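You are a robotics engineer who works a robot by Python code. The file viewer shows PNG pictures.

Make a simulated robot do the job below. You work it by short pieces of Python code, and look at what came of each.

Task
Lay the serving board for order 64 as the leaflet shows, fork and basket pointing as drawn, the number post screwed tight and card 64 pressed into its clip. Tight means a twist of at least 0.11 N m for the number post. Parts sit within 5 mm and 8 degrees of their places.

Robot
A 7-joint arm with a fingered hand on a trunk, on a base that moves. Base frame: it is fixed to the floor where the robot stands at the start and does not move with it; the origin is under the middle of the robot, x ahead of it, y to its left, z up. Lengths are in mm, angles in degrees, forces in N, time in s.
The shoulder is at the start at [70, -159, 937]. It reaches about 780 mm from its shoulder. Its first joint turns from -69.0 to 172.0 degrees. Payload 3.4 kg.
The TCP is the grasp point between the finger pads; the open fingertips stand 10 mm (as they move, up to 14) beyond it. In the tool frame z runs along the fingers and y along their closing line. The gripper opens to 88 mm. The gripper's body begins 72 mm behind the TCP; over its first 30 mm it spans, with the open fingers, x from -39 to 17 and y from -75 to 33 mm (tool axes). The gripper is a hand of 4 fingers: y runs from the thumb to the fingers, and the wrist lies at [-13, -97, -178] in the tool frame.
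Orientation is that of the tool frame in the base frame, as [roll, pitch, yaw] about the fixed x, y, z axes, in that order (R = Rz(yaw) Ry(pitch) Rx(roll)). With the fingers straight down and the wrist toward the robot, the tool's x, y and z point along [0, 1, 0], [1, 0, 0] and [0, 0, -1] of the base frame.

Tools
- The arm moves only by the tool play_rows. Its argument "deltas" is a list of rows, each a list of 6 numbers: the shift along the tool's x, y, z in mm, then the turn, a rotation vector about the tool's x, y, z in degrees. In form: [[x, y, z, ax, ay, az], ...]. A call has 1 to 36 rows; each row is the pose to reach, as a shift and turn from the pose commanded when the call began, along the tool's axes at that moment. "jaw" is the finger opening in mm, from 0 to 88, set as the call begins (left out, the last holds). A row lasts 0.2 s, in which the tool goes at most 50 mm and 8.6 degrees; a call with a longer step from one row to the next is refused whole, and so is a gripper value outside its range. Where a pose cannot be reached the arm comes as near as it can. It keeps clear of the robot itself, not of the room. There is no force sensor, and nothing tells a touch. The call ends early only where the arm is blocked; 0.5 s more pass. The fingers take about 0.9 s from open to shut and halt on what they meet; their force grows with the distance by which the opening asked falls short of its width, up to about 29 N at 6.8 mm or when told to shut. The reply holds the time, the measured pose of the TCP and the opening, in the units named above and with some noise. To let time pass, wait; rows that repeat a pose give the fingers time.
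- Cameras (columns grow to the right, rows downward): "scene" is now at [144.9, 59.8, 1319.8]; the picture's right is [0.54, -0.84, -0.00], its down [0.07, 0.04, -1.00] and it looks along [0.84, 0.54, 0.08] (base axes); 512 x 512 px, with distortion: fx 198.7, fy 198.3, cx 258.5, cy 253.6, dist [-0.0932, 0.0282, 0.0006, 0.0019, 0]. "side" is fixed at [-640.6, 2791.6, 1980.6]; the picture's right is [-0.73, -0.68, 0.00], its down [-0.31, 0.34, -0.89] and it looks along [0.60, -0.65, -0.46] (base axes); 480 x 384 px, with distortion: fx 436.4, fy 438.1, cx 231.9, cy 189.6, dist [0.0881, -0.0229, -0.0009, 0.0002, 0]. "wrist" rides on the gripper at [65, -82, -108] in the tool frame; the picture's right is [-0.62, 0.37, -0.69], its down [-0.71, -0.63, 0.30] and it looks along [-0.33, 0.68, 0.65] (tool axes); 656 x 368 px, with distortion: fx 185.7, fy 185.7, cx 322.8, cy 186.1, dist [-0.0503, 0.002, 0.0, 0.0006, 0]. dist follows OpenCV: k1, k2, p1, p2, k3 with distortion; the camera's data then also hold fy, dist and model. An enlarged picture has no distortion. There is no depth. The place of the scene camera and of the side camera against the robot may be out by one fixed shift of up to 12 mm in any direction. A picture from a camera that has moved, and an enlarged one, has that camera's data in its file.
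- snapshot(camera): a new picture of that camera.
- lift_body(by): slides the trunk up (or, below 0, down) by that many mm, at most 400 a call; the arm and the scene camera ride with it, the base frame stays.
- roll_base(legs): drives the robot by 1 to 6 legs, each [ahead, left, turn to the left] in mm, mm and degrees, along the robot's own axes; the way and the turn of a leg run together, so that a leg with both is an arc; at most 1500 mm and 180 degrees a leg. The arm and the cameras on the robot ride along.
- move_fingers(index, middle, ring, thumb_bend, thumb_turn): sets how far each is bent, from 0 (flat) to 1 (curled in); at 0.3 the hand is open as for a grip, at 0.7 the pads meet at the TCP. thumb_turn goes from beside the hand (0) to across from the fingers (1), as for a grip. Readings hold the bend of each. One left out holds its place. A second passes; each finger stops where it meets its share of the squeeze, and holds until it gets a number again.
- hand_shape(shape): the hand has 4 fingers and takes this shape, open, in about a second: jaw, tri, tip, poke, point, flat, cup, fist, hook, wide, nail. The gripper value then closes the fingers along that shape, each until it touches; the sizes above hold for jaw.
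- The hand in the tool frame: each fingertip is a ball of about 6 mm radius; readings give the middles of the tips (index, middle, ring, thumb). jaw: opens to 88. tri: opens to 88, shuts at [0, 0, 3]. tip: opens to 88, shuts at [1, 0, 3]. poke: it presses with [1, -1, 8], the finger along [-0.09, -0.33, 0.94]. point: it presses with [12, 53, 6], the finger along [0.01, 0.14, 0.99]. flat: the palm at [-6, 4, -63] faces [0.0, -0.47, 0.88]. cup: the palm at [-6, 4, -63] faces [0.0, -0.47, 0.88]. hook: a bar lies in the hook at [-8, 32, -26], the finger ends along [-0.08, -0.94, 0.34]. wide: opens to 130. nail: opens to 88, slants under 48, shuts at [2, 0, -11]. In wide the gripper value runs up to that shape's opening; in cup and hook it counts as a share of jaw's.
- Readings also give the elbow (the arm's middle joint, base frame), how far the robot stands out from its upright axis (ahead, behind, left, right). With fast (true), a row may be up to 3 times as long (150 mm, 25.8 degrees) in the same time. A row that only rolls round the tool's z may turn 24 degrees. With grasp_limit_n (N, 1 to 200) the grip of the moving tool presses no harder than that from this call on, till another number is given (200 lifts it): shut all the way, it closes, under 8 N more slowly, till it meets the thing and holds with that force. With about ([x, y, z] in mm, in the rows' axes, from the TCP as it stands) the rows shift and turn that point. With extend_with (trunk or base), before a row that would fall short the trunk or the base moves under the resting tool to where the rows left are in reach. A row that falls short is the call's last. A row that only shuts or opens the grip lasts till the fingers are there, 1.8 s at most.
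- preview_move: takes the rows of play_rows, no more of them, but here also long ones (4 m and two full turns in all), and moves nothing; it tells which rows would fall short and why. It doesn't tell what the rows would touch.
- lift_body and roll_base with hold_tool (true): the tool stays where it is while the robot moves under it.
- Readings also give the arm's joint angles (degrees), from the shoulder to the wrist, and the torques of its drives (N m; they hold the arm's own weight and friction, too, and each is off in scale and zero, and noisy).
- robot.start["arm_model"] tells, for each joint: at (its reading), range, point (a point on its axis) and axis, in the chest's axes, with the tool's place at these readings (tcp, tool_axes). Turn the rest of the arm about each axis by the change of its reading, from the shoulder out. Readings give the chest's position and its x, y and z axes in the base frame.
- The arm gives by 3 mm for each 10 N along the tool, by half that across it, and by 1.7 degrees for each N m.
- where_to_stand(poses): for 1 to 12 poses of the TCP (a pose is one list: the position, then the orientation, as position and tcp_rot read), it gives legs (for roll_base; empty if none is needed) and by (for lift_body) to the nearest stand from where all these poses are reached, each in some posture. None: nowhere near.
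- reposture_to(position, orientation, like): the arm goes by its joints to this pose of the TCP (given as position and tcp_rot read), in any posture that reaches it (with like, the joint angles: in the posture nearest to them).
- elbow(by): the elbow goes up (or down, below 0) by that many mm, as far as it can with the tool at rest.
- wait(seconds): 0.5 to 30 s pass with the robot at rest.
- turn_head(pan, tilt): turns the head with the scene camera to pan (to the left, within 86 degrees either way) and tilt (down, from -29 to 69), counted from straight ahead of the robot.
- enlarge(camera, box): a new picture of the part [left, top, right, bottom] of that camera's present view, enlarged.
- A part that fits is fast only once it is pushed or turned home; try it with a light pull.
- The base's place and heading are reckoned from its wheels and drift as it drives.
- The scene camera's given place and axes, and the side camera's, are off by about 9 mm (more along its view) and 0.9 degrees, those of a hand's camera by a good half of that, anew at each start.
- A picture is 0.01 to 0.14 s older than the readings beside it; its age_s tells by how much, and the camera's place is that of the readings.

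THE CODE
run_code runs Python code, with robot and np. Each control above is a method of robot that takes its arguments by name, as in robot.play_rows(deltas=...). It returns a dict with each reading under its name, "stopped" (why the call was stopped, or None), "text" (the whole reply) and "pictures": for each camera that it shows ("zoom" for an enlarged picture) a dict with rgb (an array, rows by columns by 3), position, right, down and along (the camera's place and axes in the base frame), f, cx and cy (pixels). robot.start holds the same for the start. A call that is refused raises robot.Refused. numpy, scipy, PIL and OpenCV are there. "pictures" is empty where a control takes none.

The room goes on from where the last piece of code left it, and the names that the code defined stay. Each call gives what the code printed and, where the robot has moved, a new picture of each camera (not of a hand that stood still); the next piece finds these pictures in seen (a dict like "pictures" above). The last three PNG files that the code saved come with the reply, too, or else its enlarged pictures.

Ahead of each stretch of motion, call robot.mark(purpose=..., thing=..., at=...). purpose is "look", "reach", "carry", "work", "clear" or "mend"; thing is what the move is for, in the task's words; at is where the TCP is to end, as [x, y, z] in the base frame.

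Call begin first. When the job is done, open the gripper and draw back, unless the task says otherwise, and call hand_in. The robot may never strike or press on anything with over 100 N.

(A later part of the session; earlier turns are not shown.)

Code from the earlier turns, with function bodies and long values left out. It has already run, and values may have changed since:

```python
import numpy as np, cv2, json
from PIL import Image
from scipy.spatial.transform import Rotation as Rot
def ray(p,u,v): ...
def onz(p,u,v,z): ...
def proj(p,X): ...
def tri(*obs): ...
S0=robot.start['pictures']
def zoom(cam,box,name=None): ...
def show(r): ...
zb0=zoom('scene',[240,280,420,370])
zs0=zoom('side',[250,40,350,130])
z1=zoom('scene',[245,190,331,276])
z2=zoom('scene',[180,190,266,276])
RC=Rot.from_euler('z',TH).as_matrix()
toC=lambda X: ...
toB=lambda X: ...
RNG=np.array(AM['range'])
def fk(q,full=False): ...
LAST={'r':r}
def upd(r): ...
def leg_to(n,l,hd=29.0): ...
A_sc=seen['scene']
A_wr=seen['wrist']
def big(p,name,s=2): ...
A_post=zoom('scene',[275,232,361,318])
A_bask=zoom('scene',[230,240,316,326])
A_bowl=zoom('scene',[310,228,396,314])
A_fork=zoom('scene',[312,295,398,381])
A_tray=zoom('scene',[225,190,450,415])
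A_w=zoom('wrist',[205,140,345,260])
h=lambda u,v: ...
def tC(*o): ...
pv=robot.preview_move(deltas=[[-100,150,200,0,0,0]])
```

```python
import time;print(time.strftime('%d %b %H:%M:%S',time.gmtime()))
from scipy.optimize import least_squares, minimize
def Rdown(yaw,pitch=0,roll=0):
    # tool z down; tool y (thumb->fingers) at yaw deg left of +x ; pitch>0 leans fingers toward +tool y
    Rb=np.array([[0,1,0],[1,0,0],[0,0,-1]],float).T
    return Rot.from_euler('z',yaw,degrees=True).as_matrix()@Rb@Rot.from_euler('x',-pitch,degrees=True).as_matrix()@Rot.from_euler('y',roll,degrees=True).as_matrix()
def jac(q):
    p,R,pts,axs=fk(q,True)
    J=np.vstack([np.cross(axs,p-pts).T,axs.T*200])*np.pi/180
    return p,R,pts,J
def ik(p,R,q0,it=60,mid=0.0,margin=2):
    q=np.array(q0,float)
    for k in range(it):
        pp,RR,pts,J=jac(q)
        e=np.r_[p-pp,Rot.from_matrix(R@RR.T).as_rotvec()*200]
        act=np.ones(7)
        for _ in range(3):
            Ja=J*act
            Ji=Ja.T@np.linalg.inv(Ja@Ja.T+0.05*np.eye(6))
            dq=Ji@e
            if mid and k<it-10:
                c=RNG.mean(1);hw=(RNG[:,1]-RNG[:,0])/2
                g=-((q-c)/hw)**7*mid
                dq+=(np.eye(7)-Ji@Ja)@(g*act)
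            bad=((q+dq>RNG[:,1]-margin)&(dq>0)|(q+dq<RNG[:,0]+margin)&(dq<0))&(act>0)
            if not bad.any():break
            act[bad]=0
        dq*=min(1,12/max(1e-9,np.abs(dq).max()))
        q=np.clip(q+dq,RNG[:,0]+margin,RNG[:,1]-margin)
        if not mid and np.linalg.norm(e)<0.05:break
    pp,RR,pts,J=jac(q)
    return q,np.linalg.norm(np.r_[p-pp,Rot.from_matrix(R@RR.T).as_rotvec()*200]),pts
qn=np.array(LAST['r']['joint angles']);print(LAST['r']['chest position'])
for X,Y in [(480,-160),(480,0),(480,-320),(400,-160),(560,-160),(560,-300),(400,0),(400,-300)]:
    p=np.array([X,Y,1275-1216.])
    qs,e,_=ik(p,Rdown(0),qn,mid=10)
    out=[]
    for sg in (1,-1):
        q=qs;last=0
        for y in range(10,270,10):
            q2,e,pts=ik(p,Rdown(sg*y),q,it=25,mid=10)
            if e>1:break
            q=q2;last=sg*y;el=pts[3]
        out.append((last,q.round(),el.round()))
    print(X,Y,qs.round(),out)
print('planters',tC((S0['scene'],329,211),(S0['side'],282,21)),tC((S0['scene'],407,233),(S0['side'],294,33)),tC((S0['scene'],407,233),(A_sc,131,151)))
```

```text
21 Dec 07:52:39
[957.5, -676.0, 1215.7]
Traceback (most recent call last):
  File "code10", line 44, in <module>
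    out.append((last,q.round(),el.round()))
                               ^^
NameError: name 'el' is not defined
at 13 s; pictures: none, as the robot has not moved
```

```python
rng=np.random.default_rng(0)
def sols(p,R,n=12):
    out=[]
    for k in range(n):
        q0=rng.uniform(RNG[:,0],RNG[:,1]) if k else qn
        q,e,pts=ik(p,R,q0,it=70,mid=10)
        if e<1 and not any(np.abs(q-o).max()<15 for o,_ in out): out.append((q,pts[3]))
    return out
p=np.array([480,-160,1275-1216.])
for y in (-135,-90,-45,0,45,90,135,180):
    print(y)
    for q,el in sols(p,Rdown(y)): print('    ',q.round(),el.round())
print(Rdown(0),fk(qn)[1])
print('planters',tC((S0['scene'],329,211),(S0['side'],282,21)),tC((S0['scene'],407,233),(S0['side'],294,33)),tC((S0['scene'],407,233),(A_sc,131,151)))
```

```text
-135
-90
     [158.   8.  27.  81. -50. -99. 115.] [ 199. -183.  249.]
-45
     [150.  38.  58. 100. -82. -96.  92.] [ 201. -310.  197.]
0
     [ 132.   56.   83.  105.   92.   87. -131.] [ 205. -374.  119.]
45
     [136.  58.  75.  95. -60. -75.  -7.] [ 194. -382.  117.]
     [ -41.  122. -111.   94.  -57.  -73.   -8.] [ 189. -380.  125.]
90
     [ -52.  132. -105.   73.  143.   93.  122.] [ 238. -348.  123.]
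     [136.  46.  62.  73. -29. -90. -62.] [ 227. -342.  144.]
135
180
[[ 0.  1.  0.]
 [ 1.  0.  0.]
 [ 0.  0. -1.]] [[-0.  1. -0.]
 [ 1.  0.  0.]
 [ 0. -0. -1.]]
planters (array([1217.6, -331.3, 1627.1]), [7.7, 7.7]) (array([1178.1, -723.1, 1499.5]), [5.9, 5.9]) (array([1182.8, -729.1, 1501.5]), [4.8, 4.8])
at 13 s; pictures: none, as the robot has not moved
```

```python
from scipy.spatial.transform import Slerp
from scipy.ndimage import gaussian_filter1d
def pose(r=None):
    r=r or LAST['r']
    return toC(r['position']), RC.T@Rot.from_euler('xyz',r['tcp_rot'],degrees=True).as_matrix()
def ypr(R):
    e=Rot.from_matrix(R@Rdown(0).T).as_euler('ZYX',degrees=True);return e
def plan(wps,v=35,w=6.5,blend=25,start=None,ease=2.0):
    p0,R0_=start or pose()
    P=[p0]+[np.array(a,float) for a,b in wps];Rs=[R0_]
    for a,b in wps: Rs.append(Rs[-1] if b is None else b)
    seg=[max(np.linalg.norm(P[i+1]-P[i])/v,np.degrees(Rot.from_matrix(Rs[i+1]@Rs[i].T).magnitude())/w,1e-3) for i in range(len(P)-1)]
    s=np.r_[0,np.cumsum(seg)];N=400;ss=np.linspace(0,s[-1],N)
    pp=np.stack([np.interp(ss,s,np.array(P)[:,k]) for k in range(3)],1)
    qq=Slerp(s,Rot.from_matrix(np.array(Rs)))(ss).as_quat()
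    for i in range(1,N):
        if qq[i]@qq[i-1]<0:qq[i]*=-1
    if len(wps)>1 and blend>0:
        sg=min(blend/v/s[-1]*N/2,N/8)
        def sm(a):
            e=np.vstack([2*a[0]-a[:0:-1],a,2*a[-1]-a[-2::-1]])
            return gaussian_filter1d(e,sg,axis=0)[N-1:2*N-1]
        pp=sm(pp);qq=sm(qq)
    n=max(1,int(np.ceil(s[-1]+ease)));t=np.linspace(0,n,600);ta=max(min(ease,n/2),1e-3)
    vel=np.minimum(1,np.minimum(t/ta,(n-t)/ta));c=np.cumsum(vel);c=(c-c[0])/(c[-1]-c[0])
    u=np.interp(np.arange(1,n+1),t,c)*(N-1)
    out=[]
    for x in u:
        p=np.array([np.interp(x,np.arange(N),pp[:,k]) for k in range(3)]);q=np.array([np.interp(x,np.arange(N),qq[:,k]) for k in range(4)])
        out.append((p,Rot.from_quat(q/np.linalg.norm(q)).as_matrix()))
    out[-1]=(P[-1],Rs[-1])
    return out
def rows_of(path,start):
    p0,R=start
    return [[float(x) for x in np.r_[R.T@(p-p0),np.degrees(Rot.from_matrix(R.T@Q).as_rotvec())]] for p,Q in path]
CMD={'p':None}
def cmd(): return CMD['p'] if CMD['p'] is not None else pose()
def run_path(path,check=True,**kw):
    while path:
        st=cmd();part,path=path[:36],path[36:]
        rows=rows_of(part,st)
        if check:
            t=robot.preview_move(deltas=rows)['text']
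            if not t.startswith('every row is in reach'):
                print('PREVIEW:',t);raise RuntimeError('not in reach')
        r=upd(robot.play_rows(deltas=rows,**kw));CMD['p']=part[-1]
        if r.get('stopped'):
            CMD['p']=None;print(r['text']);raise RuntimeError('stopped')
    return r
def go(wps,v=35,w=6.5,blend=25,ease=2.0,check=True,hold=0,**kw):
    path=plan(wps,v,w,blend,cmd(),ease);path+= [path[-1]]*hold
    r=run_path(path,check,**kw);st();return r
def st():
    r=LAST['r'];p,R=pose(r)
    print('t',r['time'],'TCP',p,'ypr',ypr(R),'w',r['width'],'q',r['joint angles'],'elbow',toC(r['elbow']),'base',toC(r['robot x, y, heading'][:2]+[0])[:2],r['robot x, y, heading'][2],'trunk',r['trunk travel left (down, up)'][1])
def mark(pur,thing,at): robot.mark(purpose=pur,thing=thing,at=[round(float(x),1) for x in toB(at)])
s_=robot.snapshot(camera='wrist');print(s_.keys(),s_['text'])
A_w2=zoom('wrist',[20,20,230,200]);A_w3=zoom('wrist',[190,200,330,330]);A_wf=zoom('wrist',[300,140,390,210]);A_sf=zoom('scene',[260,40,346,126]);A_leaf=zoom('scene',[48,205,226,383])
A_side=zoom('side',[262,42,342,106]);A_r=LAST['r']
st()
mark('reach','number post',[1070,-1193,1375])
r=go([([1070,-1193,1375],Rdown(0))],jaw=60)
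```

```text
dict_keys(['stopped', 'text', 'taken', 'pictures']) taken
t 12.9 TCP [  916.3 -1086.7  1540.2] ypr [1.3 0.  0.1] w 87.8 q [165.1, 0.7, 48.1, 30.5, -37.7, -105.6, 22.4] elbow [  671.3 -1194.3  1483.6] base [  508.1 -1054.8] 30.2 trunk 2.0
t 16.1 TCP [ 1070.5 -1191.9  1374.8] ypr [0.3 0.3 0.1] w 61.8 q [155.9, 21.6, 38.5, 63.6, -46.5, -72.1, 22.9] elbow [  715.7 -1297.3  1449.2] base [  508.1 -1054.8] 30.2 trunk 2.0
at 16 s; pictures: scene, wrist, side, 031_zoom.png, 032_zoom.png, 033_zoom.png
```

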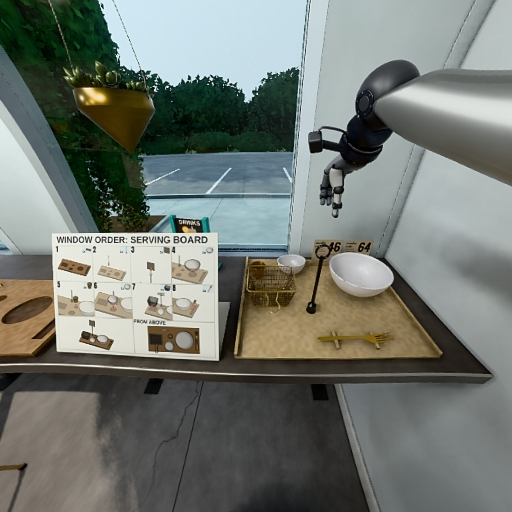

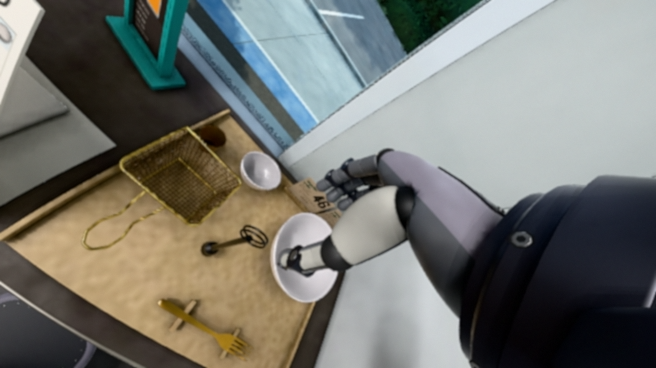

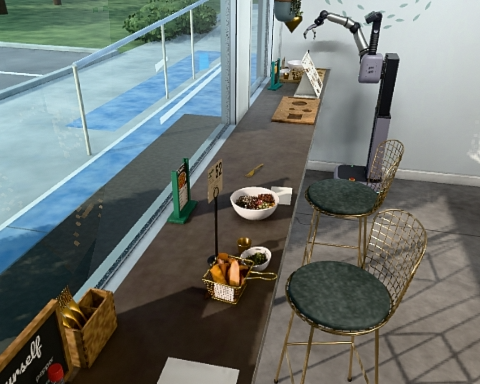

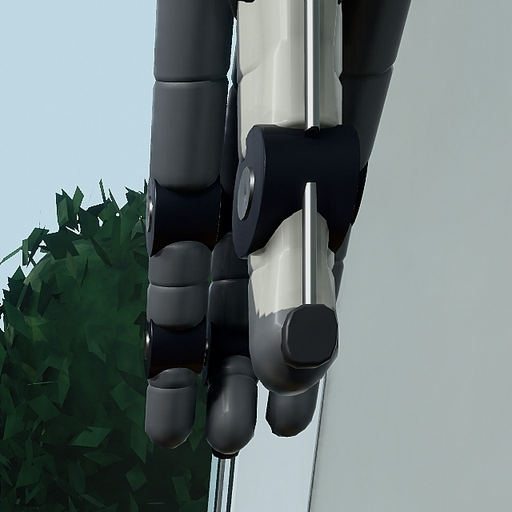

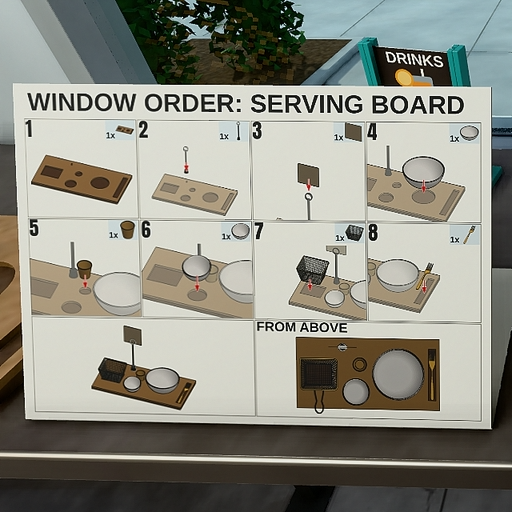

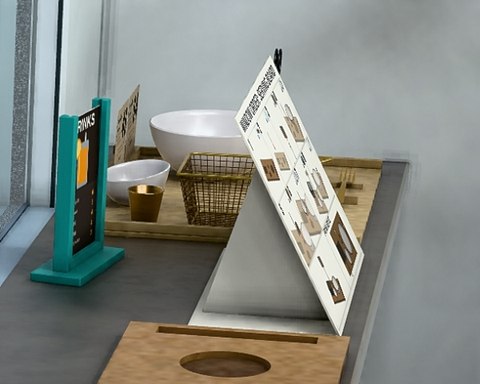

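```python
B_r=LAST['r'];B_sc=seen['scene'];B_wr=seen['wrist']
B_w=zoom('wrist',[185,170,385,282]);B_s=zoom('scene',[285,178,371,264]);B_side=zoom('side',[266,14,346,78])
B_w2=zoom('wrist',[60,100,300,260]);B_w3=zoom('wrist',[140,270,280,366])
print(B_r['fingertips'])
def tips(r):
    p,R=pose(r);return toB(p+np.array(r['fingertips'])@R.T)
def over(p,pts,name,s=2,col=(255,0,0),lines=()):
    im=np.array(Image.fromarray(p['rgb']).resize((p['rgb'].shape[1]*s,p['rgb'].shape[0]*s),Image.LANCZOS))
    if len(pts):
        for u,v in proj(p,pts):
            cv2.drawMarker(im,(int(round((u+.5)*s-.5)),int(round((v+.5)*s-.5))),col,cv2.MARKER_CROSS,9,1)
    for L in lines:
        uv=(proj(p,L)+.5)*s-.5
        cv2.polylines(im,[np.round(uv*16).astype(np.int32)],False,(0,255,0),1,cv2.LINE_AA,4)
    Image.fromarray(im).save(name)
over(B_w,tips(B_r),'a.png');over(B_s,tips(B_r),'b.png');over(B_side,tips(B_r),'c.png')
```

```text
[[4.7, 35.6, 3.9], [-9.8, 35.9, 3.1], [-23.4, 36.3, 0.1], [-0.4, -37.1, 3.2]]
at 16 s; pictures: a.png, b.png, c.png
```

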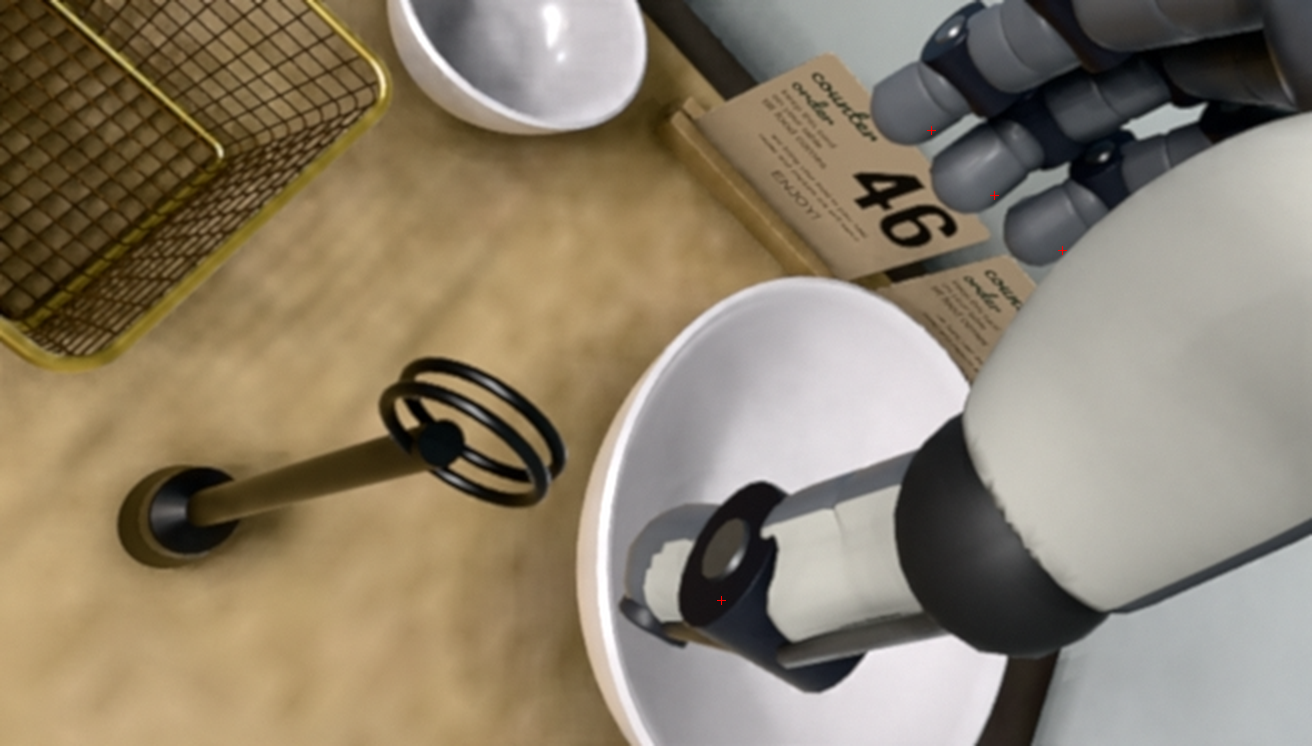

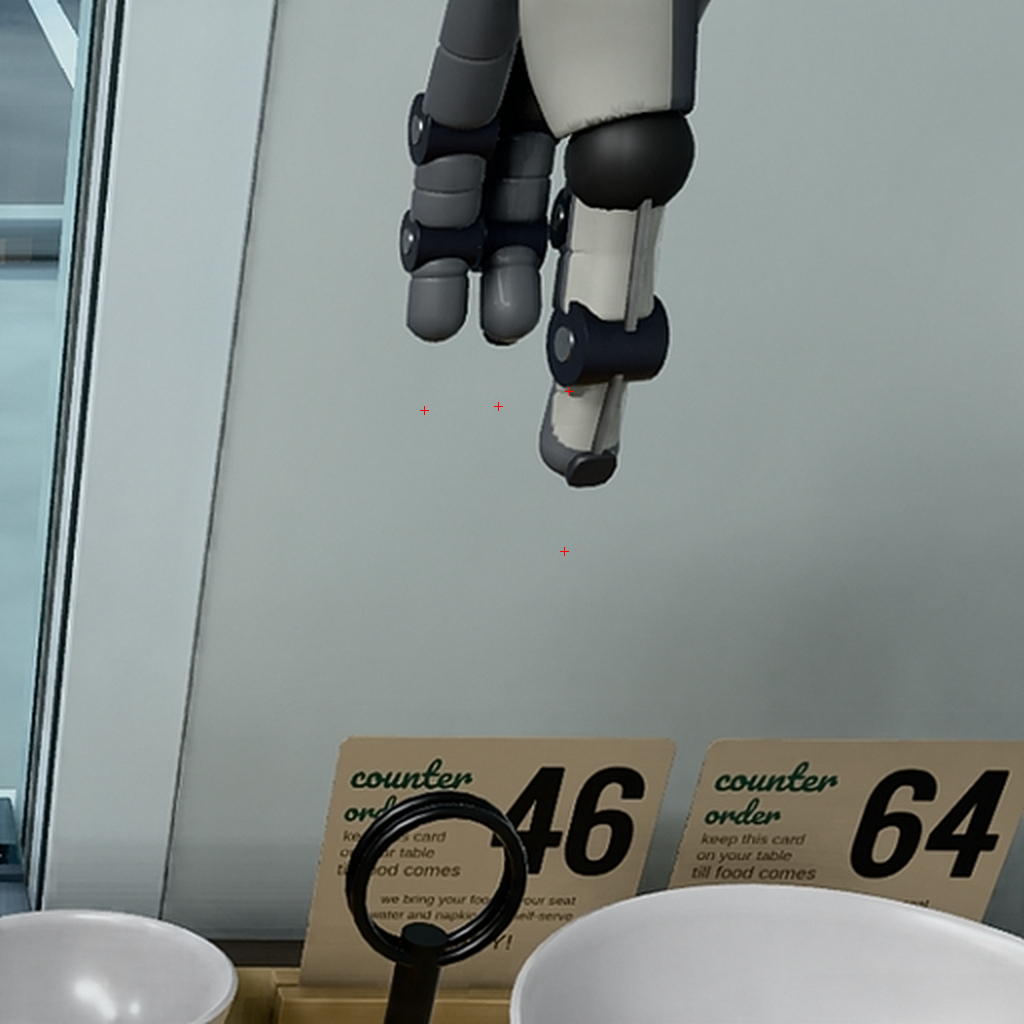

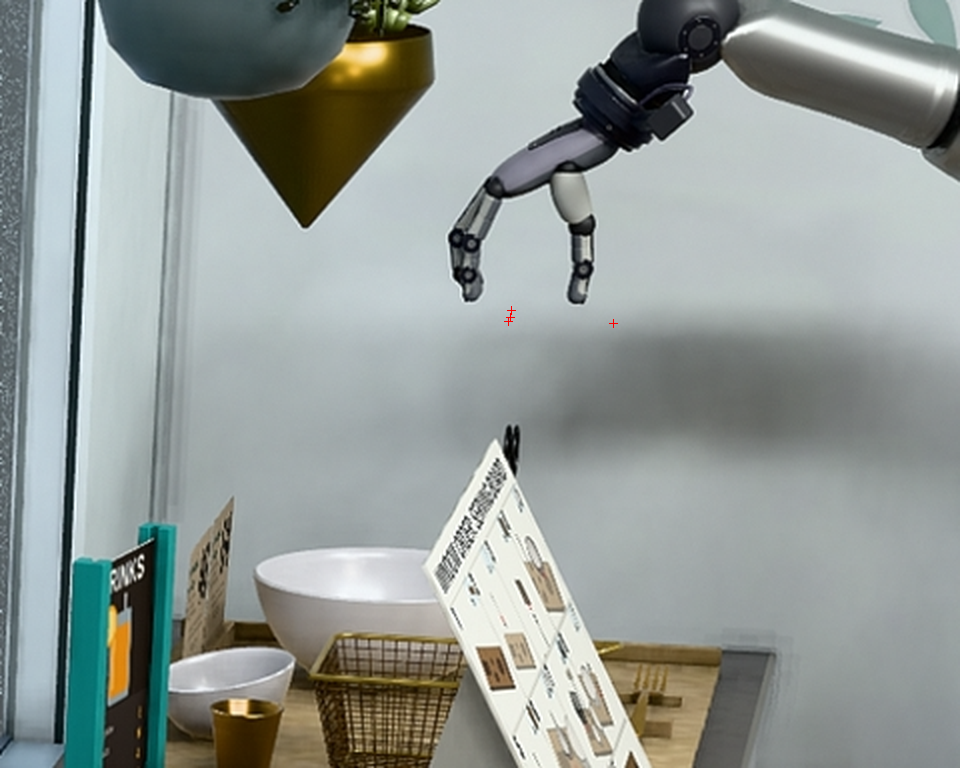

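```python
big(A_w2,'a.png');big(B_w2,'b.png');big(A_w,'c.png')
```

```text
at 16 s; pictures: a.png, b.png, c.png
```

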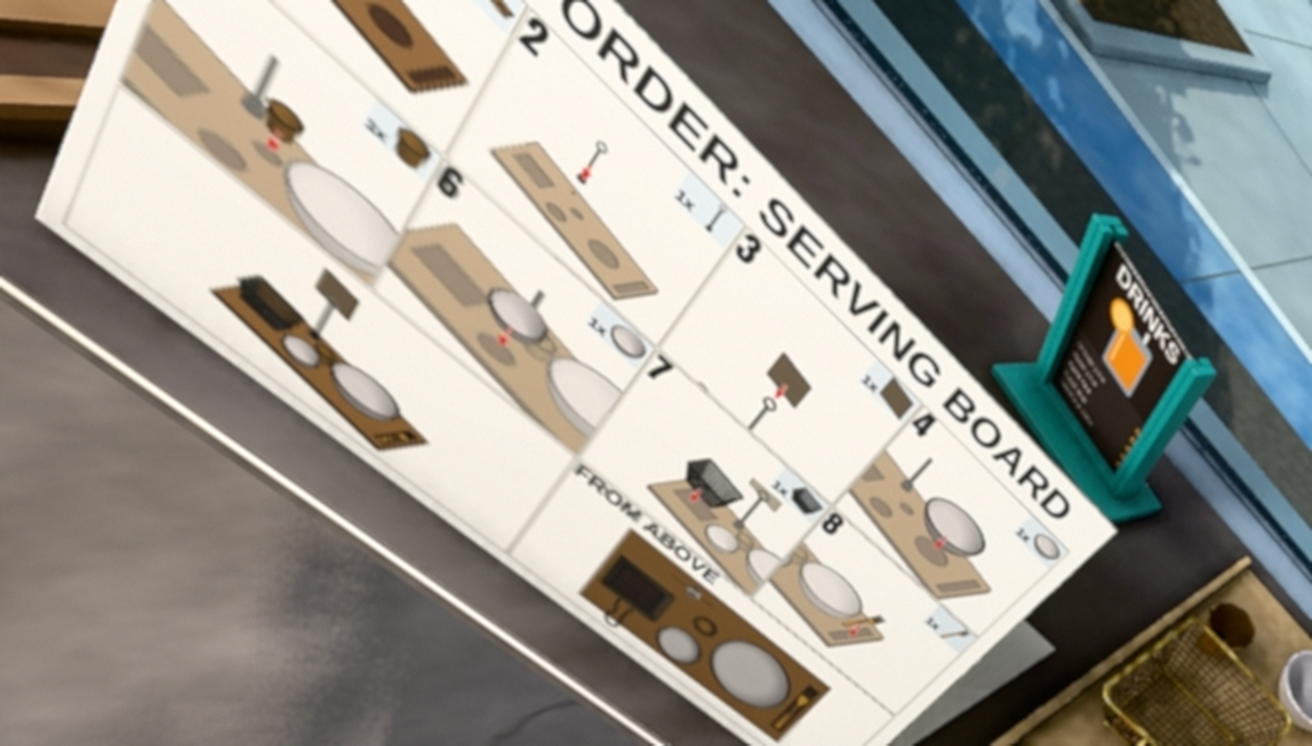

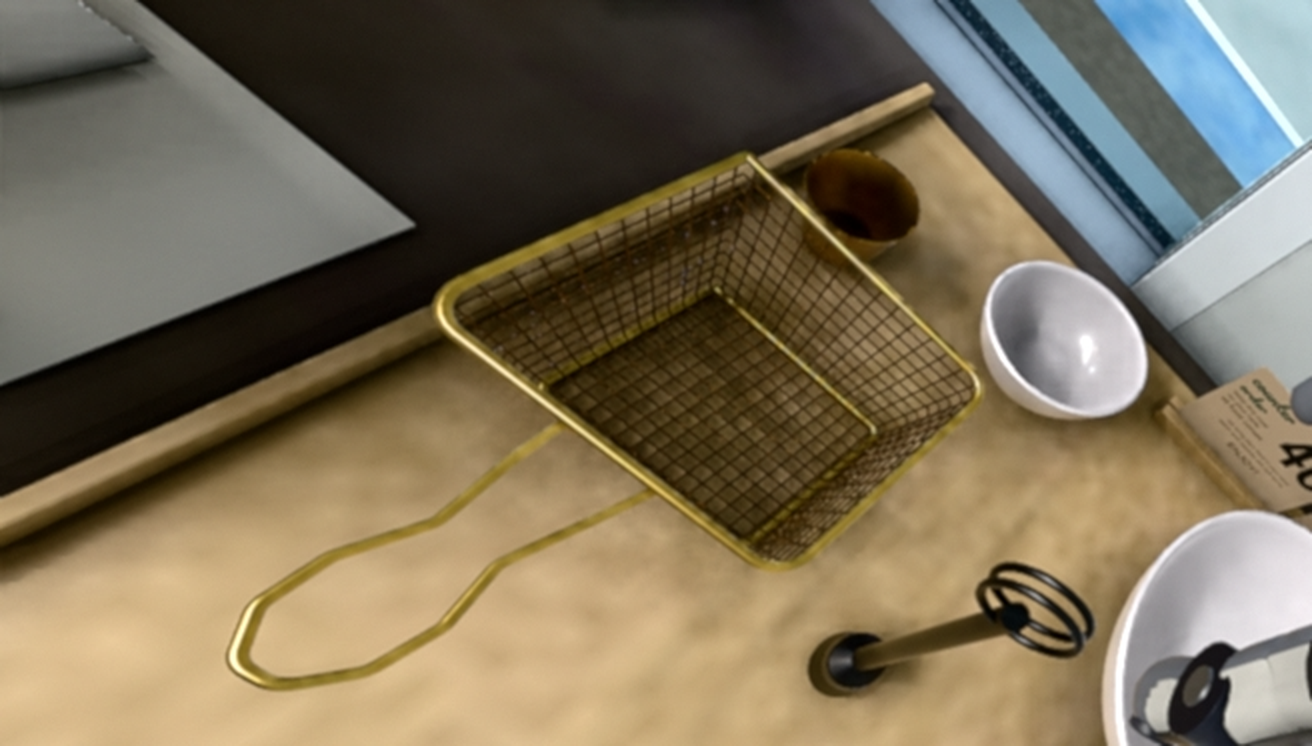

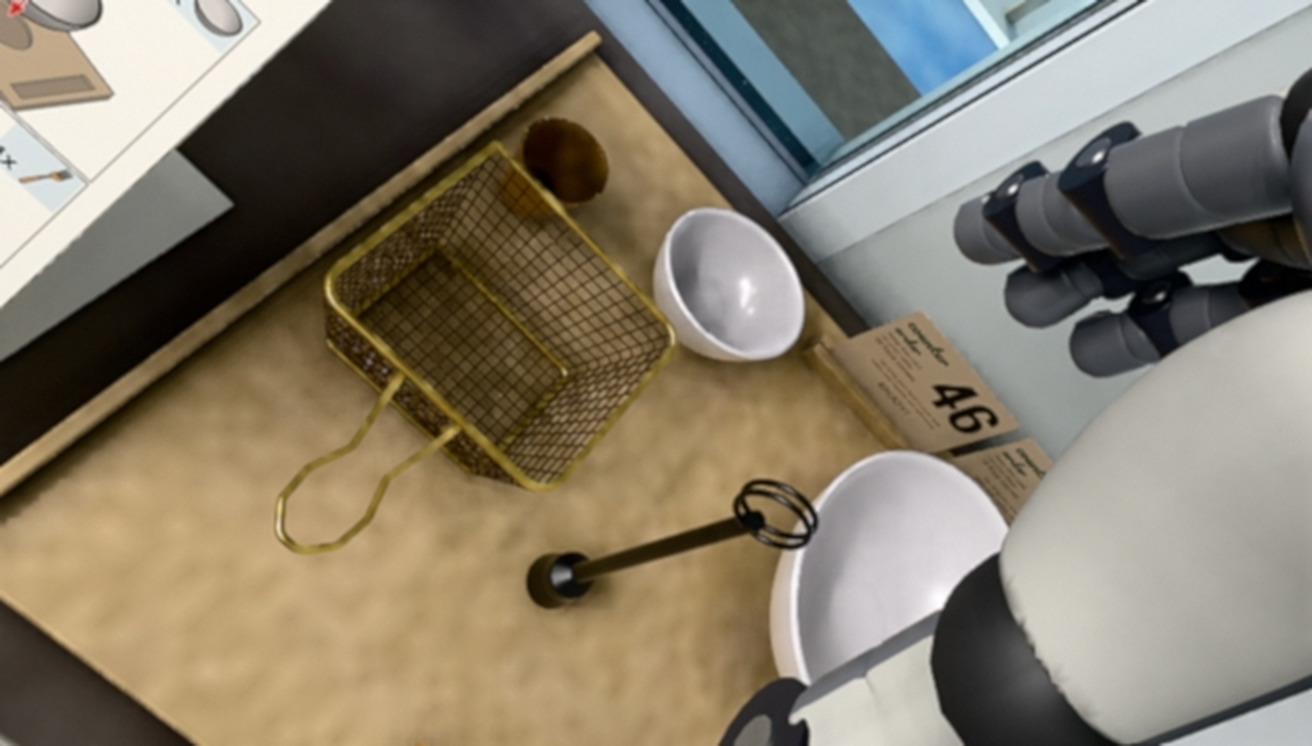

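```python
big(A_w3,'a.png');big(B_w3,'b.png');over(A_wf,tips(A_r),'c.png')
```

```text
at 16 s; pictures: a.png, b.png, c.png
```

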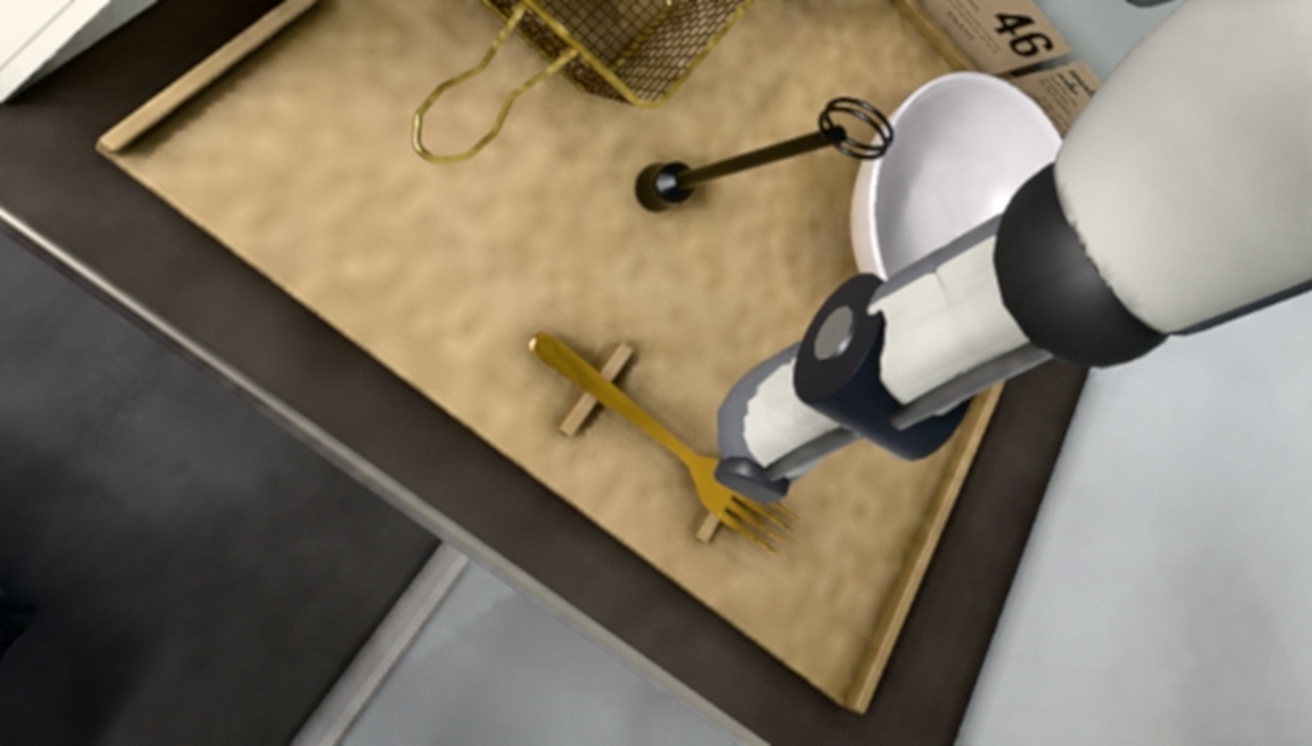

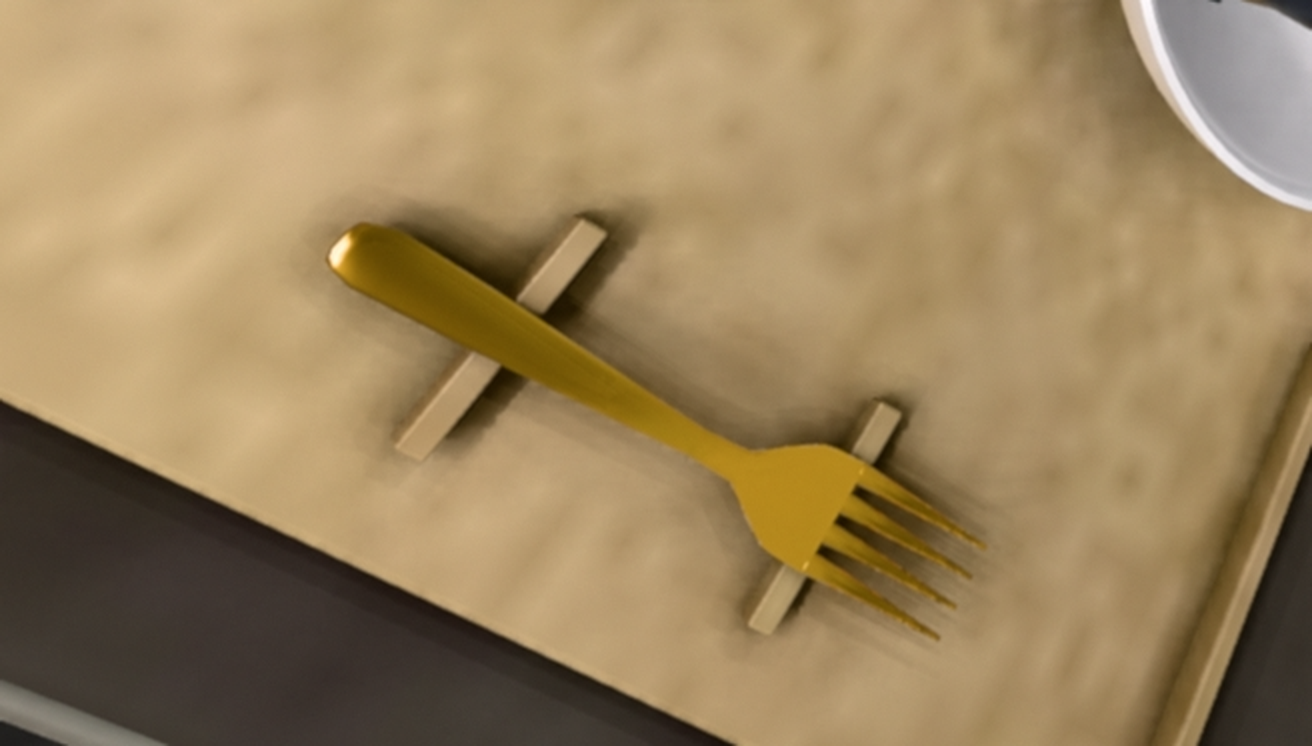

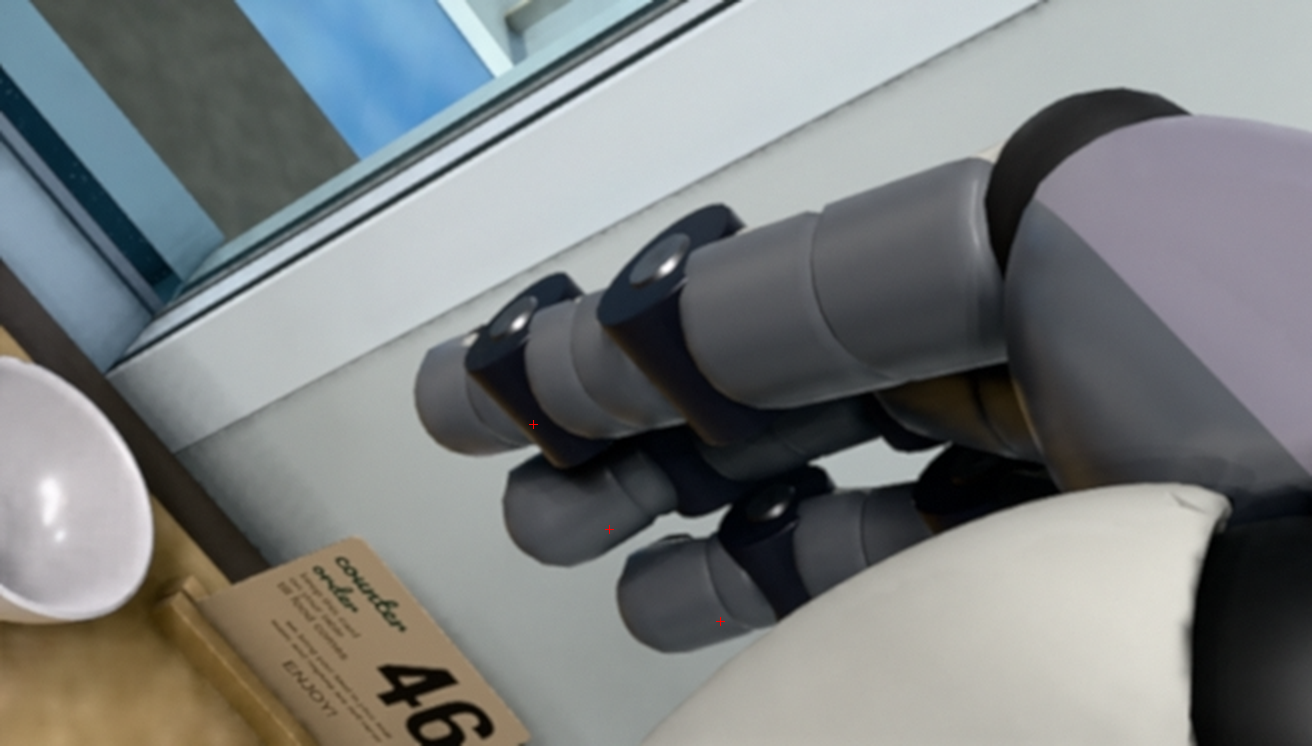

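```python
for p in (B_wr,B_w,B_w2,B_w3): print(p['position'],p['along']*1000)
SHOT={}   # name -> dict(cam, stand, heading, base)
OBS=[]    # (point, shot, pic, u, v, sigma_px)
FIX={}    # point -> (X in stand frame (base coords), stand, sigma)
STANDS={}
def shot(name,cam,stand,r):
    SHOT[name]=dict(cam=cam,stand=stand,r=r);STANDS.setdefault(stand,np.array(r['robot x, y, heading']))
def ob(sh,pic,s,sig=1.5,**pts):
    for k,(u,v) in pts.items(): OBS.append((k,sh,pic,(u+.5)/s-.5,(v+.5)/s-.5,sig/s))
r0=robot.start
shot('0s','scene',0,r0);shot('0s2','scene',0,r0);shot('As','scene',1,A_r);shot('Aw','wrist',1,A_r);shot('Bw','wrist',1,B_r);shot('side','side','side',A_r)
ob('Aw',A_w2,2,leafTR=(1117,531),leafBL=(35,215),footR=(1056,650),faTL=(632,527),faTR=(830,689),faBR=(777,742),faBL=(580,594))
ob('As',A_leaf,1,0.8,leafTR=(493,91),leafBL=(23,420),leafTL=(13,84),leafBR=(491,429),faTL=(296,337),faTR=(439,340),faBR=(440,411),faBL=(297,408))
ob('0s2',z2,1,1,leafTR=(418,83),leafBL=(139,416),leafTL=(27,72),faTL=(358,291),faTR=(459,276),faBR=(481,334),faBL=(381,352))
ob('0s2',z1,1,1,leafBR=(130,343),leafTR=(29,81))
ob('0s',zb0,1,1,leafBL=(465,279),leafTL=(391,86),bNL=(32,265),bNR=(438,271),bFL=(46,219),bFR=(343,222),studtop=(142,217))
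ob('side',zs0,1,1,bNL=(301,350),bNR=(327,250),bFL=(117,335),bFR=(169,238),studtop=(158,294))
ob('side',A_side,1,1,leafTR=(275,48),leafBL=(340,335),leafTL=(235,117),leafBR=(364,251))
ob('side',B_side,2,2,leafTR=(496,438),leafTL=(423,566),plant=(305,228))
ob('As',A_sc,1,1,plant=(131,151))
ob('Aw',A_w,2,2,footR=(234,205),railFL=(593,33),baskFL=(497,146),hRootL=(401,375),hRootR=(457,429),hKinkL=(352,446),hKinkR=(386,479),stemtop=(753,521),c46TL=(921,309),c46TR=(1020,427))
ob('Aw',A_w3,2,2,leafBR=(2,101),rAf=(628,346),rAn=(566,432),rBn=(703,539),trayNL=(96,148),trayNR=(862,714),capTA=(834,333))
ob('Aw',A_wf,2,3,c46TL=(357,533),c46TR=(531,740),capIA=(514,318),capI2A=(660,259),tA0=(473,397),tA1=(560,509),tA2=(672,597))
ob('Bw',B_w2,2,2,footR=(415,225),railFL=(926,85),baskFL=(747,156),hRootL=(561,424),hRootR=(655,491),hKinkL=(437,521),hKinkR=(496,567))
ob('Bw',B_w,2,2,stemtop=(441,442),c46TL=(834,51),c46TR=(992,240),capTB=(725,548),capIB=(950,35),tB0=(908,106),tB1=(968,176),tB2=(1040,228))
ob('Bw',B_w3,2,2,rAf=(594,224),rAn=(408,453),rBf=(891,407),rBn=(759,629),tine1=(986,547),tine4=(940,638))
ob('As',A_bask,2,2,footR=(6,731),railFL=(212,191),baskFL=(226,299),hRootL=(424,608),hRootR=(570,611),hKinkL=(461,714),hKinkR=(551,716))
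ob('As',A_post,2,2,stemtop=(546,291),c46TL=(464,90),c46TR=(803,93))
ob('As',A_fork,2,2,rAf=(237,398),rAn=(306,596),rBf=(674,418),rBn=(779,617),tine1=(911,442),tine4=(962,522))
ob('As',A_tray,2,2,footR=(33,495),trayNL=(50,738),trayNR=(986,742))
ob('As',A_sf,1,1.5,capTA=(246,193),capIA=(146,345),capI2A=(149,213),tA0=(169,423),tA1=(231,428),tA2=(289,413))
ob('As',B_s,2,2,capTB=(564,345),capIB=(408,241),tB0=(437,311),tB1=(511,311),stemtop=(425,934))
ob('As',B_s,2,6,tB3=(578,445))
ob('side',B_side,2,2.5,tB0=(473,289),tB3=(577,293))
for nm,r_ in (('A',A_r),('B',B_r)):
    for i,X in enumerate(tips(r_)): FIX['t%s%d'%(nm,i)]=(X,1,0.8)
CAL={'scene':np.zeros(9),'wrist':np.zeros(6),'side':np.zeros(6)};SC={};SN={};PTS={}
def rv(v): return Rot.from_rotvec(np.radians(v)).as_matrix()
def stand_T(s,x):
    b=STANDS[s];R=rv([0,0,x[2]]);c=np.array([b[0],b[1],0]);return R,c-R@c+np.array([x[0],x[1],0])
def campose(pic,cam,cal,head=0,noise=None):
    R=np.stack([pic['right'],pic['down'],pic['along']],1);U,_,Vt=np.linalg.svd(R);R=U@Vt
    o=pic['position']+R@cal[3:6]
    if cam=='scene': o=o+rv([0,0,head])@cal[6:9]
    R=R@rv(cal[:3])
    if noise is not None: o=o+noise[3:];R=rv(noise[:3])@R
    return o,R
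def fixpic(pic,cam,stand=None,sh=None):
    hd=STANDS[stand][2] if stand in STANDS else LAST['r']['robot x, y, heading'][2]
    o,R=campose(pic,cam,CAL[cam],hd,SN.get(sh))
    if cam!='side' and stand in SC:
        Rs,t=stand_T(stand,SC[stand]);o=Rs@o+t;R=Rs@R
    q=dict(pic);q.update(position=o,right=R[:,0],down=R[:,1],along=R[:,2]);return q
def BA(verbose=True,extra=None):
    names=sorted({o[0] for o in OBS},key=str);names=[n for n in names if n in FIX or len({o[1] for o in OBS if o[0]==n})>1]
    obs=[o for o in OBS if o[0] in names]
    sts=[s for s in STANDS if s not in(1,'side')];shs=[s for s in SHOT if s!='side' and any(o[1]==s for o in obs)]
    first={}
    nd=[]
    for k,sh,pic,u,v,sg in obs:
        first.setdefault(sh,pic)
        o,d=ray(pic,u,v);R=np.stack([pic['right'],pic['down'],pic['along']],1);c=np.linalg.solve(R,d);nd.append([c[0]/c[2],c[1]/c[2],pic['f']/sg])
    nd=np.array(nd);pi=np.array([names.index(o[0]) for o in obs]);allsh=list(first);si=np.array([allsh.index(o[1]) for o in obs])
    X0=[]
    for n in names:
        if n in FIX: X0.append(FIX[n][0])
        elif n in PTS: X0.append(PTS[n])
        else: X0.append(tri(*[(fixpic(o[2],SHOT[o[1]]['cam'],SHOT[o[1]]['stand']),o[3],o[4]) for o in obs if o[0]==n])[0])
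    x0=np.r_[CAL['scene'],CAL['wrist'],CAL['side'],np.ravel([SC.get(s,np.zeros(3)) for s in sts]),np.ravel([SN.get(s,np.zeros(6)) for s in shs]),np.ravel(X0)]
    pri=np.r_[[.6]*3,[5,5,8],[6]*3,[.4]*3,[3,3,5],[1]*3,[25]*3,[25,25,1.5]*len(sts),([.08]*3+[.4]*3)*len(shs)]
    npar=len(pri);fx=[(i,FIX[n]) for i,n in enumerate(names) if n in FIX]
    def unpack(x):
        cal={'scene':x[:9],'wrist':x[9:15],'side':x[15:21]};i=21
        sc={s:x[i+3*j:i+3*j+3] for j,s in enumerate(sts)};i+=3*len(sts)
        sn={s:x[i+6*j:i+6*j+6] for j,s in enumerate(shs)}
        return cal,sc,sn,x[npar:].reshape(-1,3)
    def f(x):
        cal,sc,sn,X=unpack(x);Os=[];Rs=[]
        ST={s:stand_T(s,sc[s]) for s in sc}
        for sh in allsh:
            S=SHOT[sh];o,R=campose(first[sh],S['cam'],cal[S['cam']],STANDS[S['stand']][2],sn.get(sh))
            if S['stand'] in ST: a,t=ST[S['stand']];o=a@o+t;R=a@R
            Os.append(o);Rs.append(R)
        c=np.einsum('nij,ni->nj',np.array(Rs)[si],X[pi]-np.array(Os)[si])
        e=(c[:,:2]/c[:,2:]-nd[:,:2])*nd[:,2:]
        ef=[]
        for i,(Y,s,sg) in fx:
            if s in ST: Y=ST[s][0]@Y+ST[s][1]
            ef.append((X[i]-Y)/sg)
        ex=extra(dict(zip(names,X))) if extra else []
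        return np.r_[e.ravel(),np.ravel(ef),x[:npar]/pri,ex]
    res=least_squares(f,x0,loss='soft_l1',f_scale=2.0,x_scale=np.r_[pri,np.ones(len(x0)-npar)*5],max_nfev=40)
    cal,sc,sn,X=unpack(res.x);CAL.update(cal);SC.update(sc);SN.update(sn);PTS.update(dict(zip(names,X)))
    e=res.fun[:2*len(obs)].reshape(-1,2);cov=np.linalg.inv(res.jac.T@res.jac);sd=np.sqrt(np.diag(cov))
    if verbose:
        print('rms',np.sqrt((e**2).mean()).round(2),[(o[0],o[1],ee.round(1).tolist()) for o,ee in zip(obs,e) if np.linalg.norm(ee)>3])
        print({k:v.round(2).tolist() for k,v in CAL.items()},'\nsd',sd[:21].round(2).tolist(),'\n',{k:v.round(2).tolist() for k,v in SC.items()})
    return dict(zip(names,sd[npar:].reshape(-1,3)))
sd=BA()
for n in PTS: print(n,toC(PTS[n]),sd[n], (PTS[n]-FIX[n][0]) if n in FIX else '')
```

```text
[1411.3 -507.  1484. ] [ 751.3   52.1 -657.9]
[1411.3 -507.  1484. ] [ 751.3   52.1 -657.9]
[1411.3 -507.  1484. ] [ 751.3   52.1 -657.9]
[1411.3 -507.  1484. ] [ 751.3   52.1 -657.9]
rms 0.76 [('leafTR', 'As', [-0.6, -3.7]), ('leafTR', 'side', [-3.2, 5.1])]
{'scene': [-0.19, 0.45, 0.56, -3.77, 4.63, 1.77, -4.36, 2.74, -7.49], 'wrist': [-0.33, -0.09, 0.42, 4.68, 1.47, 0.08], 'side': [-0.73, 0.15, 0.45, 5.63, -31.18, -17.54]} 
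sd [0.14, 0.15, 0.13, 3.71, 4.5, 2.45, 3.05, 3.77, 4.16, 0.16, 0.19, 0.17, 0.83, 0.67, 1.06, 0.16, 0.2, 0.24, 13.65, 10.0, 16.67] 
 {0: [10.94, 1.97, -0.41]}
bFL [1186.2   47.3 1075.8] [4.3 5.7 3. ] 
bFR [1181.2 -496.  1071.3] [3.5 3.5 2.4] 
bNL [ 912.5   51.  1075.5] [4.1 5.6 2.8] 
bNR [ 907.9 -484.9 1071.6] [3.3 3.3 2.3] 
baskFL [ 1176.8 -1009.3  1147.5] [1.7 1.5 1.9] 
c46TL [ 1287.7 -1238.3  1182.9] [3.7 1.1 2.6] 
c46TR [ 1282.4 -1338.8  1184.6] [4.1 1.  2.6] 
capI2A [  953.2 -1072.3  1571.7] [0.7 0.5 0.6] 
capIA [  960.7 -1073.9  1551.6] [0.7 0.5 0.5] 
capIB [ 1106.4 -1179.3  1386.8] [1.3 0.5 0.9] 
capTA [  871.9 -1078.9  1556.9] [0.7 0.6 0.6] 
capTB [ 1029.5 -1184.2  1391.6] [0.8 0.4 0.7] 
faBL [ 924.6 -775.9 1073.2] [1.6 1.9 1.9] 
faBR [ 922.2 -903.  1073.6] [1.4 1.6 1.9] 
faTL [ 956.7 -776.  1126.9] [1.5 1.9 1.7] 
faTR [ 953.1 -903.5 1128.6] [1.3 1.5 1.7] 
footR [1101.2 -952.1 1063.2] [1.6 1.5 2.1] 
hKinkL [ 1018.3 -1065.9  1153.9] [1.1 1.  1.4] 
hKinkR [ 1017.  -1084.9  1154.6] [1.1 0.9 1.4] 
hRootL [ 1058.5 -1059.2  1146.1] [1.2 1.  1.6] 
hRootR [ 1059.4 -1092.7  1144.4] [1.3 1.  1.6] 
leafBL [ 920.7 -528.1 1059.5] [2.1 2.8 1.9] 
leafBR [ 915.4 -947.8 1058.9] [1.3 1.5 1.8] 
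leafTL [1069.7 -532.  1318.9] [2.  2.7 1.4] 
leafTR [1062.  -952.2 1317.9] [1.2 1.2 1.3] 
plant [1175.9 -731.8 1481.3] [2.2 2.9 1.8] 
rAf [  986.1 -1231.   1078.5] [1.4 1.  1.9] 
rAn [  937.4 -1230.5  1078.6] [1.3 1.1 1.9] 
rBf [  984.6 -1332.2  1074. ] [1.7 1.2 2.1] 
rBn [  936.1 -1331.4  1074.3] [1.6 1.2 2. ] 
railFL [1324.7 -994.  1087.1] [3.1 2.4 3. ] 
stemtop [ 1067.6 -1194.2  1251.7] [1.  0.6 1.1] 
studtop [1149.5 -128.1 1087.4] [3.9 4.8 2.7] 
tA0 [  965.8 -1080.8  1538.1] [0.6 0.4 0.5] [-0.1  0.5 -0.5]
tA1 [  966.5 -1095.3  1537.1] [0.6 0.4 0.5] [ 0.  -0.3  0.1]
tA2 [  967.3 -1108.9  1540. ] [0.6 0.4 0.5] [ 0.5  0.  -0.4]
tB0 [ 1105.8 -1186.6  1372.5] [0.7 0.4 0.7] [-0.4  0.3  1.7]
tB1 [ 1105.8 -1201.3  1372.4] [0.7 0.4 0.7] [-0.7 -0.1  0.9]
tB2 [ 1107.1 -1215.3  1374.9] [0.7 0.5 0.6] [ 0.3 -0.1  0.4]
tB3 [ 1033.5 -1192.1  1372. ] [0.8 0.7 0.7] [-0.   0.4  0.2]
tine1 [  969.7 -1373.8  1086.5] [1.7 1.2 2. ] 
tine4 [  950.3 -1373.6  1086.5] [1.7 1.3 2. ] 
trayNL [ 920.1 -985.3 1068.2] [1.4 1.6 3.5] 
trayNR [  910.  -1464.4  1089.9] [3.6 3.  4.9]
at 16 s; pictures: none, as the robot has not moved
```

```python
from scipy.ndimage import map_coordinates, gaussian_filter
def F(pic,sh): return fixpic(pic,SHOT[sh]['cam'],SHOT[sh]['stand'],sh)
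def circ(c,r,R=np.eye(3),n=60,a0=0,a1=360):
    t=np.radians(np.linspace(a0,a1,n));return np.array(c)+r*(np.outer(np.cos(t),R[:,0])+np.outer(np.sin(t),R[:,1]))
def rings(c,R,rad,gap,n=60):
    # R: x = ring normal, z = post axis
    Q=np.stack([R[:,1],R[:,2],R[:,0]],1)
    return [circ(np.array(c)+s*gap/2*R[:,0],rad,Q,n) for s in(-1,1)]
def dcurve(pic,L,pts):
    uv=proj(pic,toB(L));a=uv[:-1];b=uv[1:];d=b-a;out=[]
    for p in pts:
        t=np.clip(((p-a)*d).sum(1)/np.maximum((d*d).sum(1),1e-9),0,1);q=a+t[:,None]*d-p;i=np.argmin((q*q).sum(1))
        out.append(np.linalg.norm(q[i])*np.sign(d[i,0]*q[i,1]-d[i,1]*q[i,0]))
    return np.array(out)
H=lambda pts,s=2:(np.array(pts,float)+.5)/s-.5
pw=F(B_w,'Bw');ps=F(A_post,'As');pa=F(A_w,'Aw')
n1=H([(385,410),(400,390),(440,394),(490,420),(530,460),(542,485),(525,501),(490,494),(400,437)])
n2=H([(407,377),(430,363),(470,372),(520,405),(555,445),(558,468),(520,475),(480,462),(415,407)])
mid=H([(480,240),(500,182),(565,158),(625,183),(640,230),(620,285),(582,308),(500,296)])
def f(x):
    R=rv([0,0,x[3]]);a,b=rings(x[:3],R,x[4],x[5],120);m=rings(x[:3],R,x[4],0,120)[0]
    return np.r_[dcurve(pw,a,n1),dcurve(pw,b,n2),dcurve(ps,m,mid),(x[:2]-toC(PTS['stemtop'])[:2])*2]
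res=least_squares(f,[1067.6,-1194.2,1266,-10,17,6]);print(res.x,res.fun.round(1))
x=res.x;Ls=[toB(L) for L in rings(x[:3],rv([0,0,x[3]]),x[4],x[5])]
for z,r_ in [(1066,14),(1087,12),(1097,12),(1104,4.5),(1251.7,4.5)]: Ls.append(toB(circ([x[0],x[1],z],r_)))
over(pw,[],'a.png',lines=Ls);over(ps,[],'b.png',lines=Ls)
```

```text
[ 1068.  -1194.6  1264.9    -0.4    17.5     5.6] [ 0.5 -1.9  0.6  1.6  0.2 -0.7 -1.7 -0.9  1.6 -1.6 -0.3  1.4  0.7  0.1
 -1.7 -0.7  1.3  1.  -4.   3.2  2.7 -0.6 -2.1  2.9  3.3 -0.2  0.9 -0.8]
at 16 s; pictures: a.png, b.png
```

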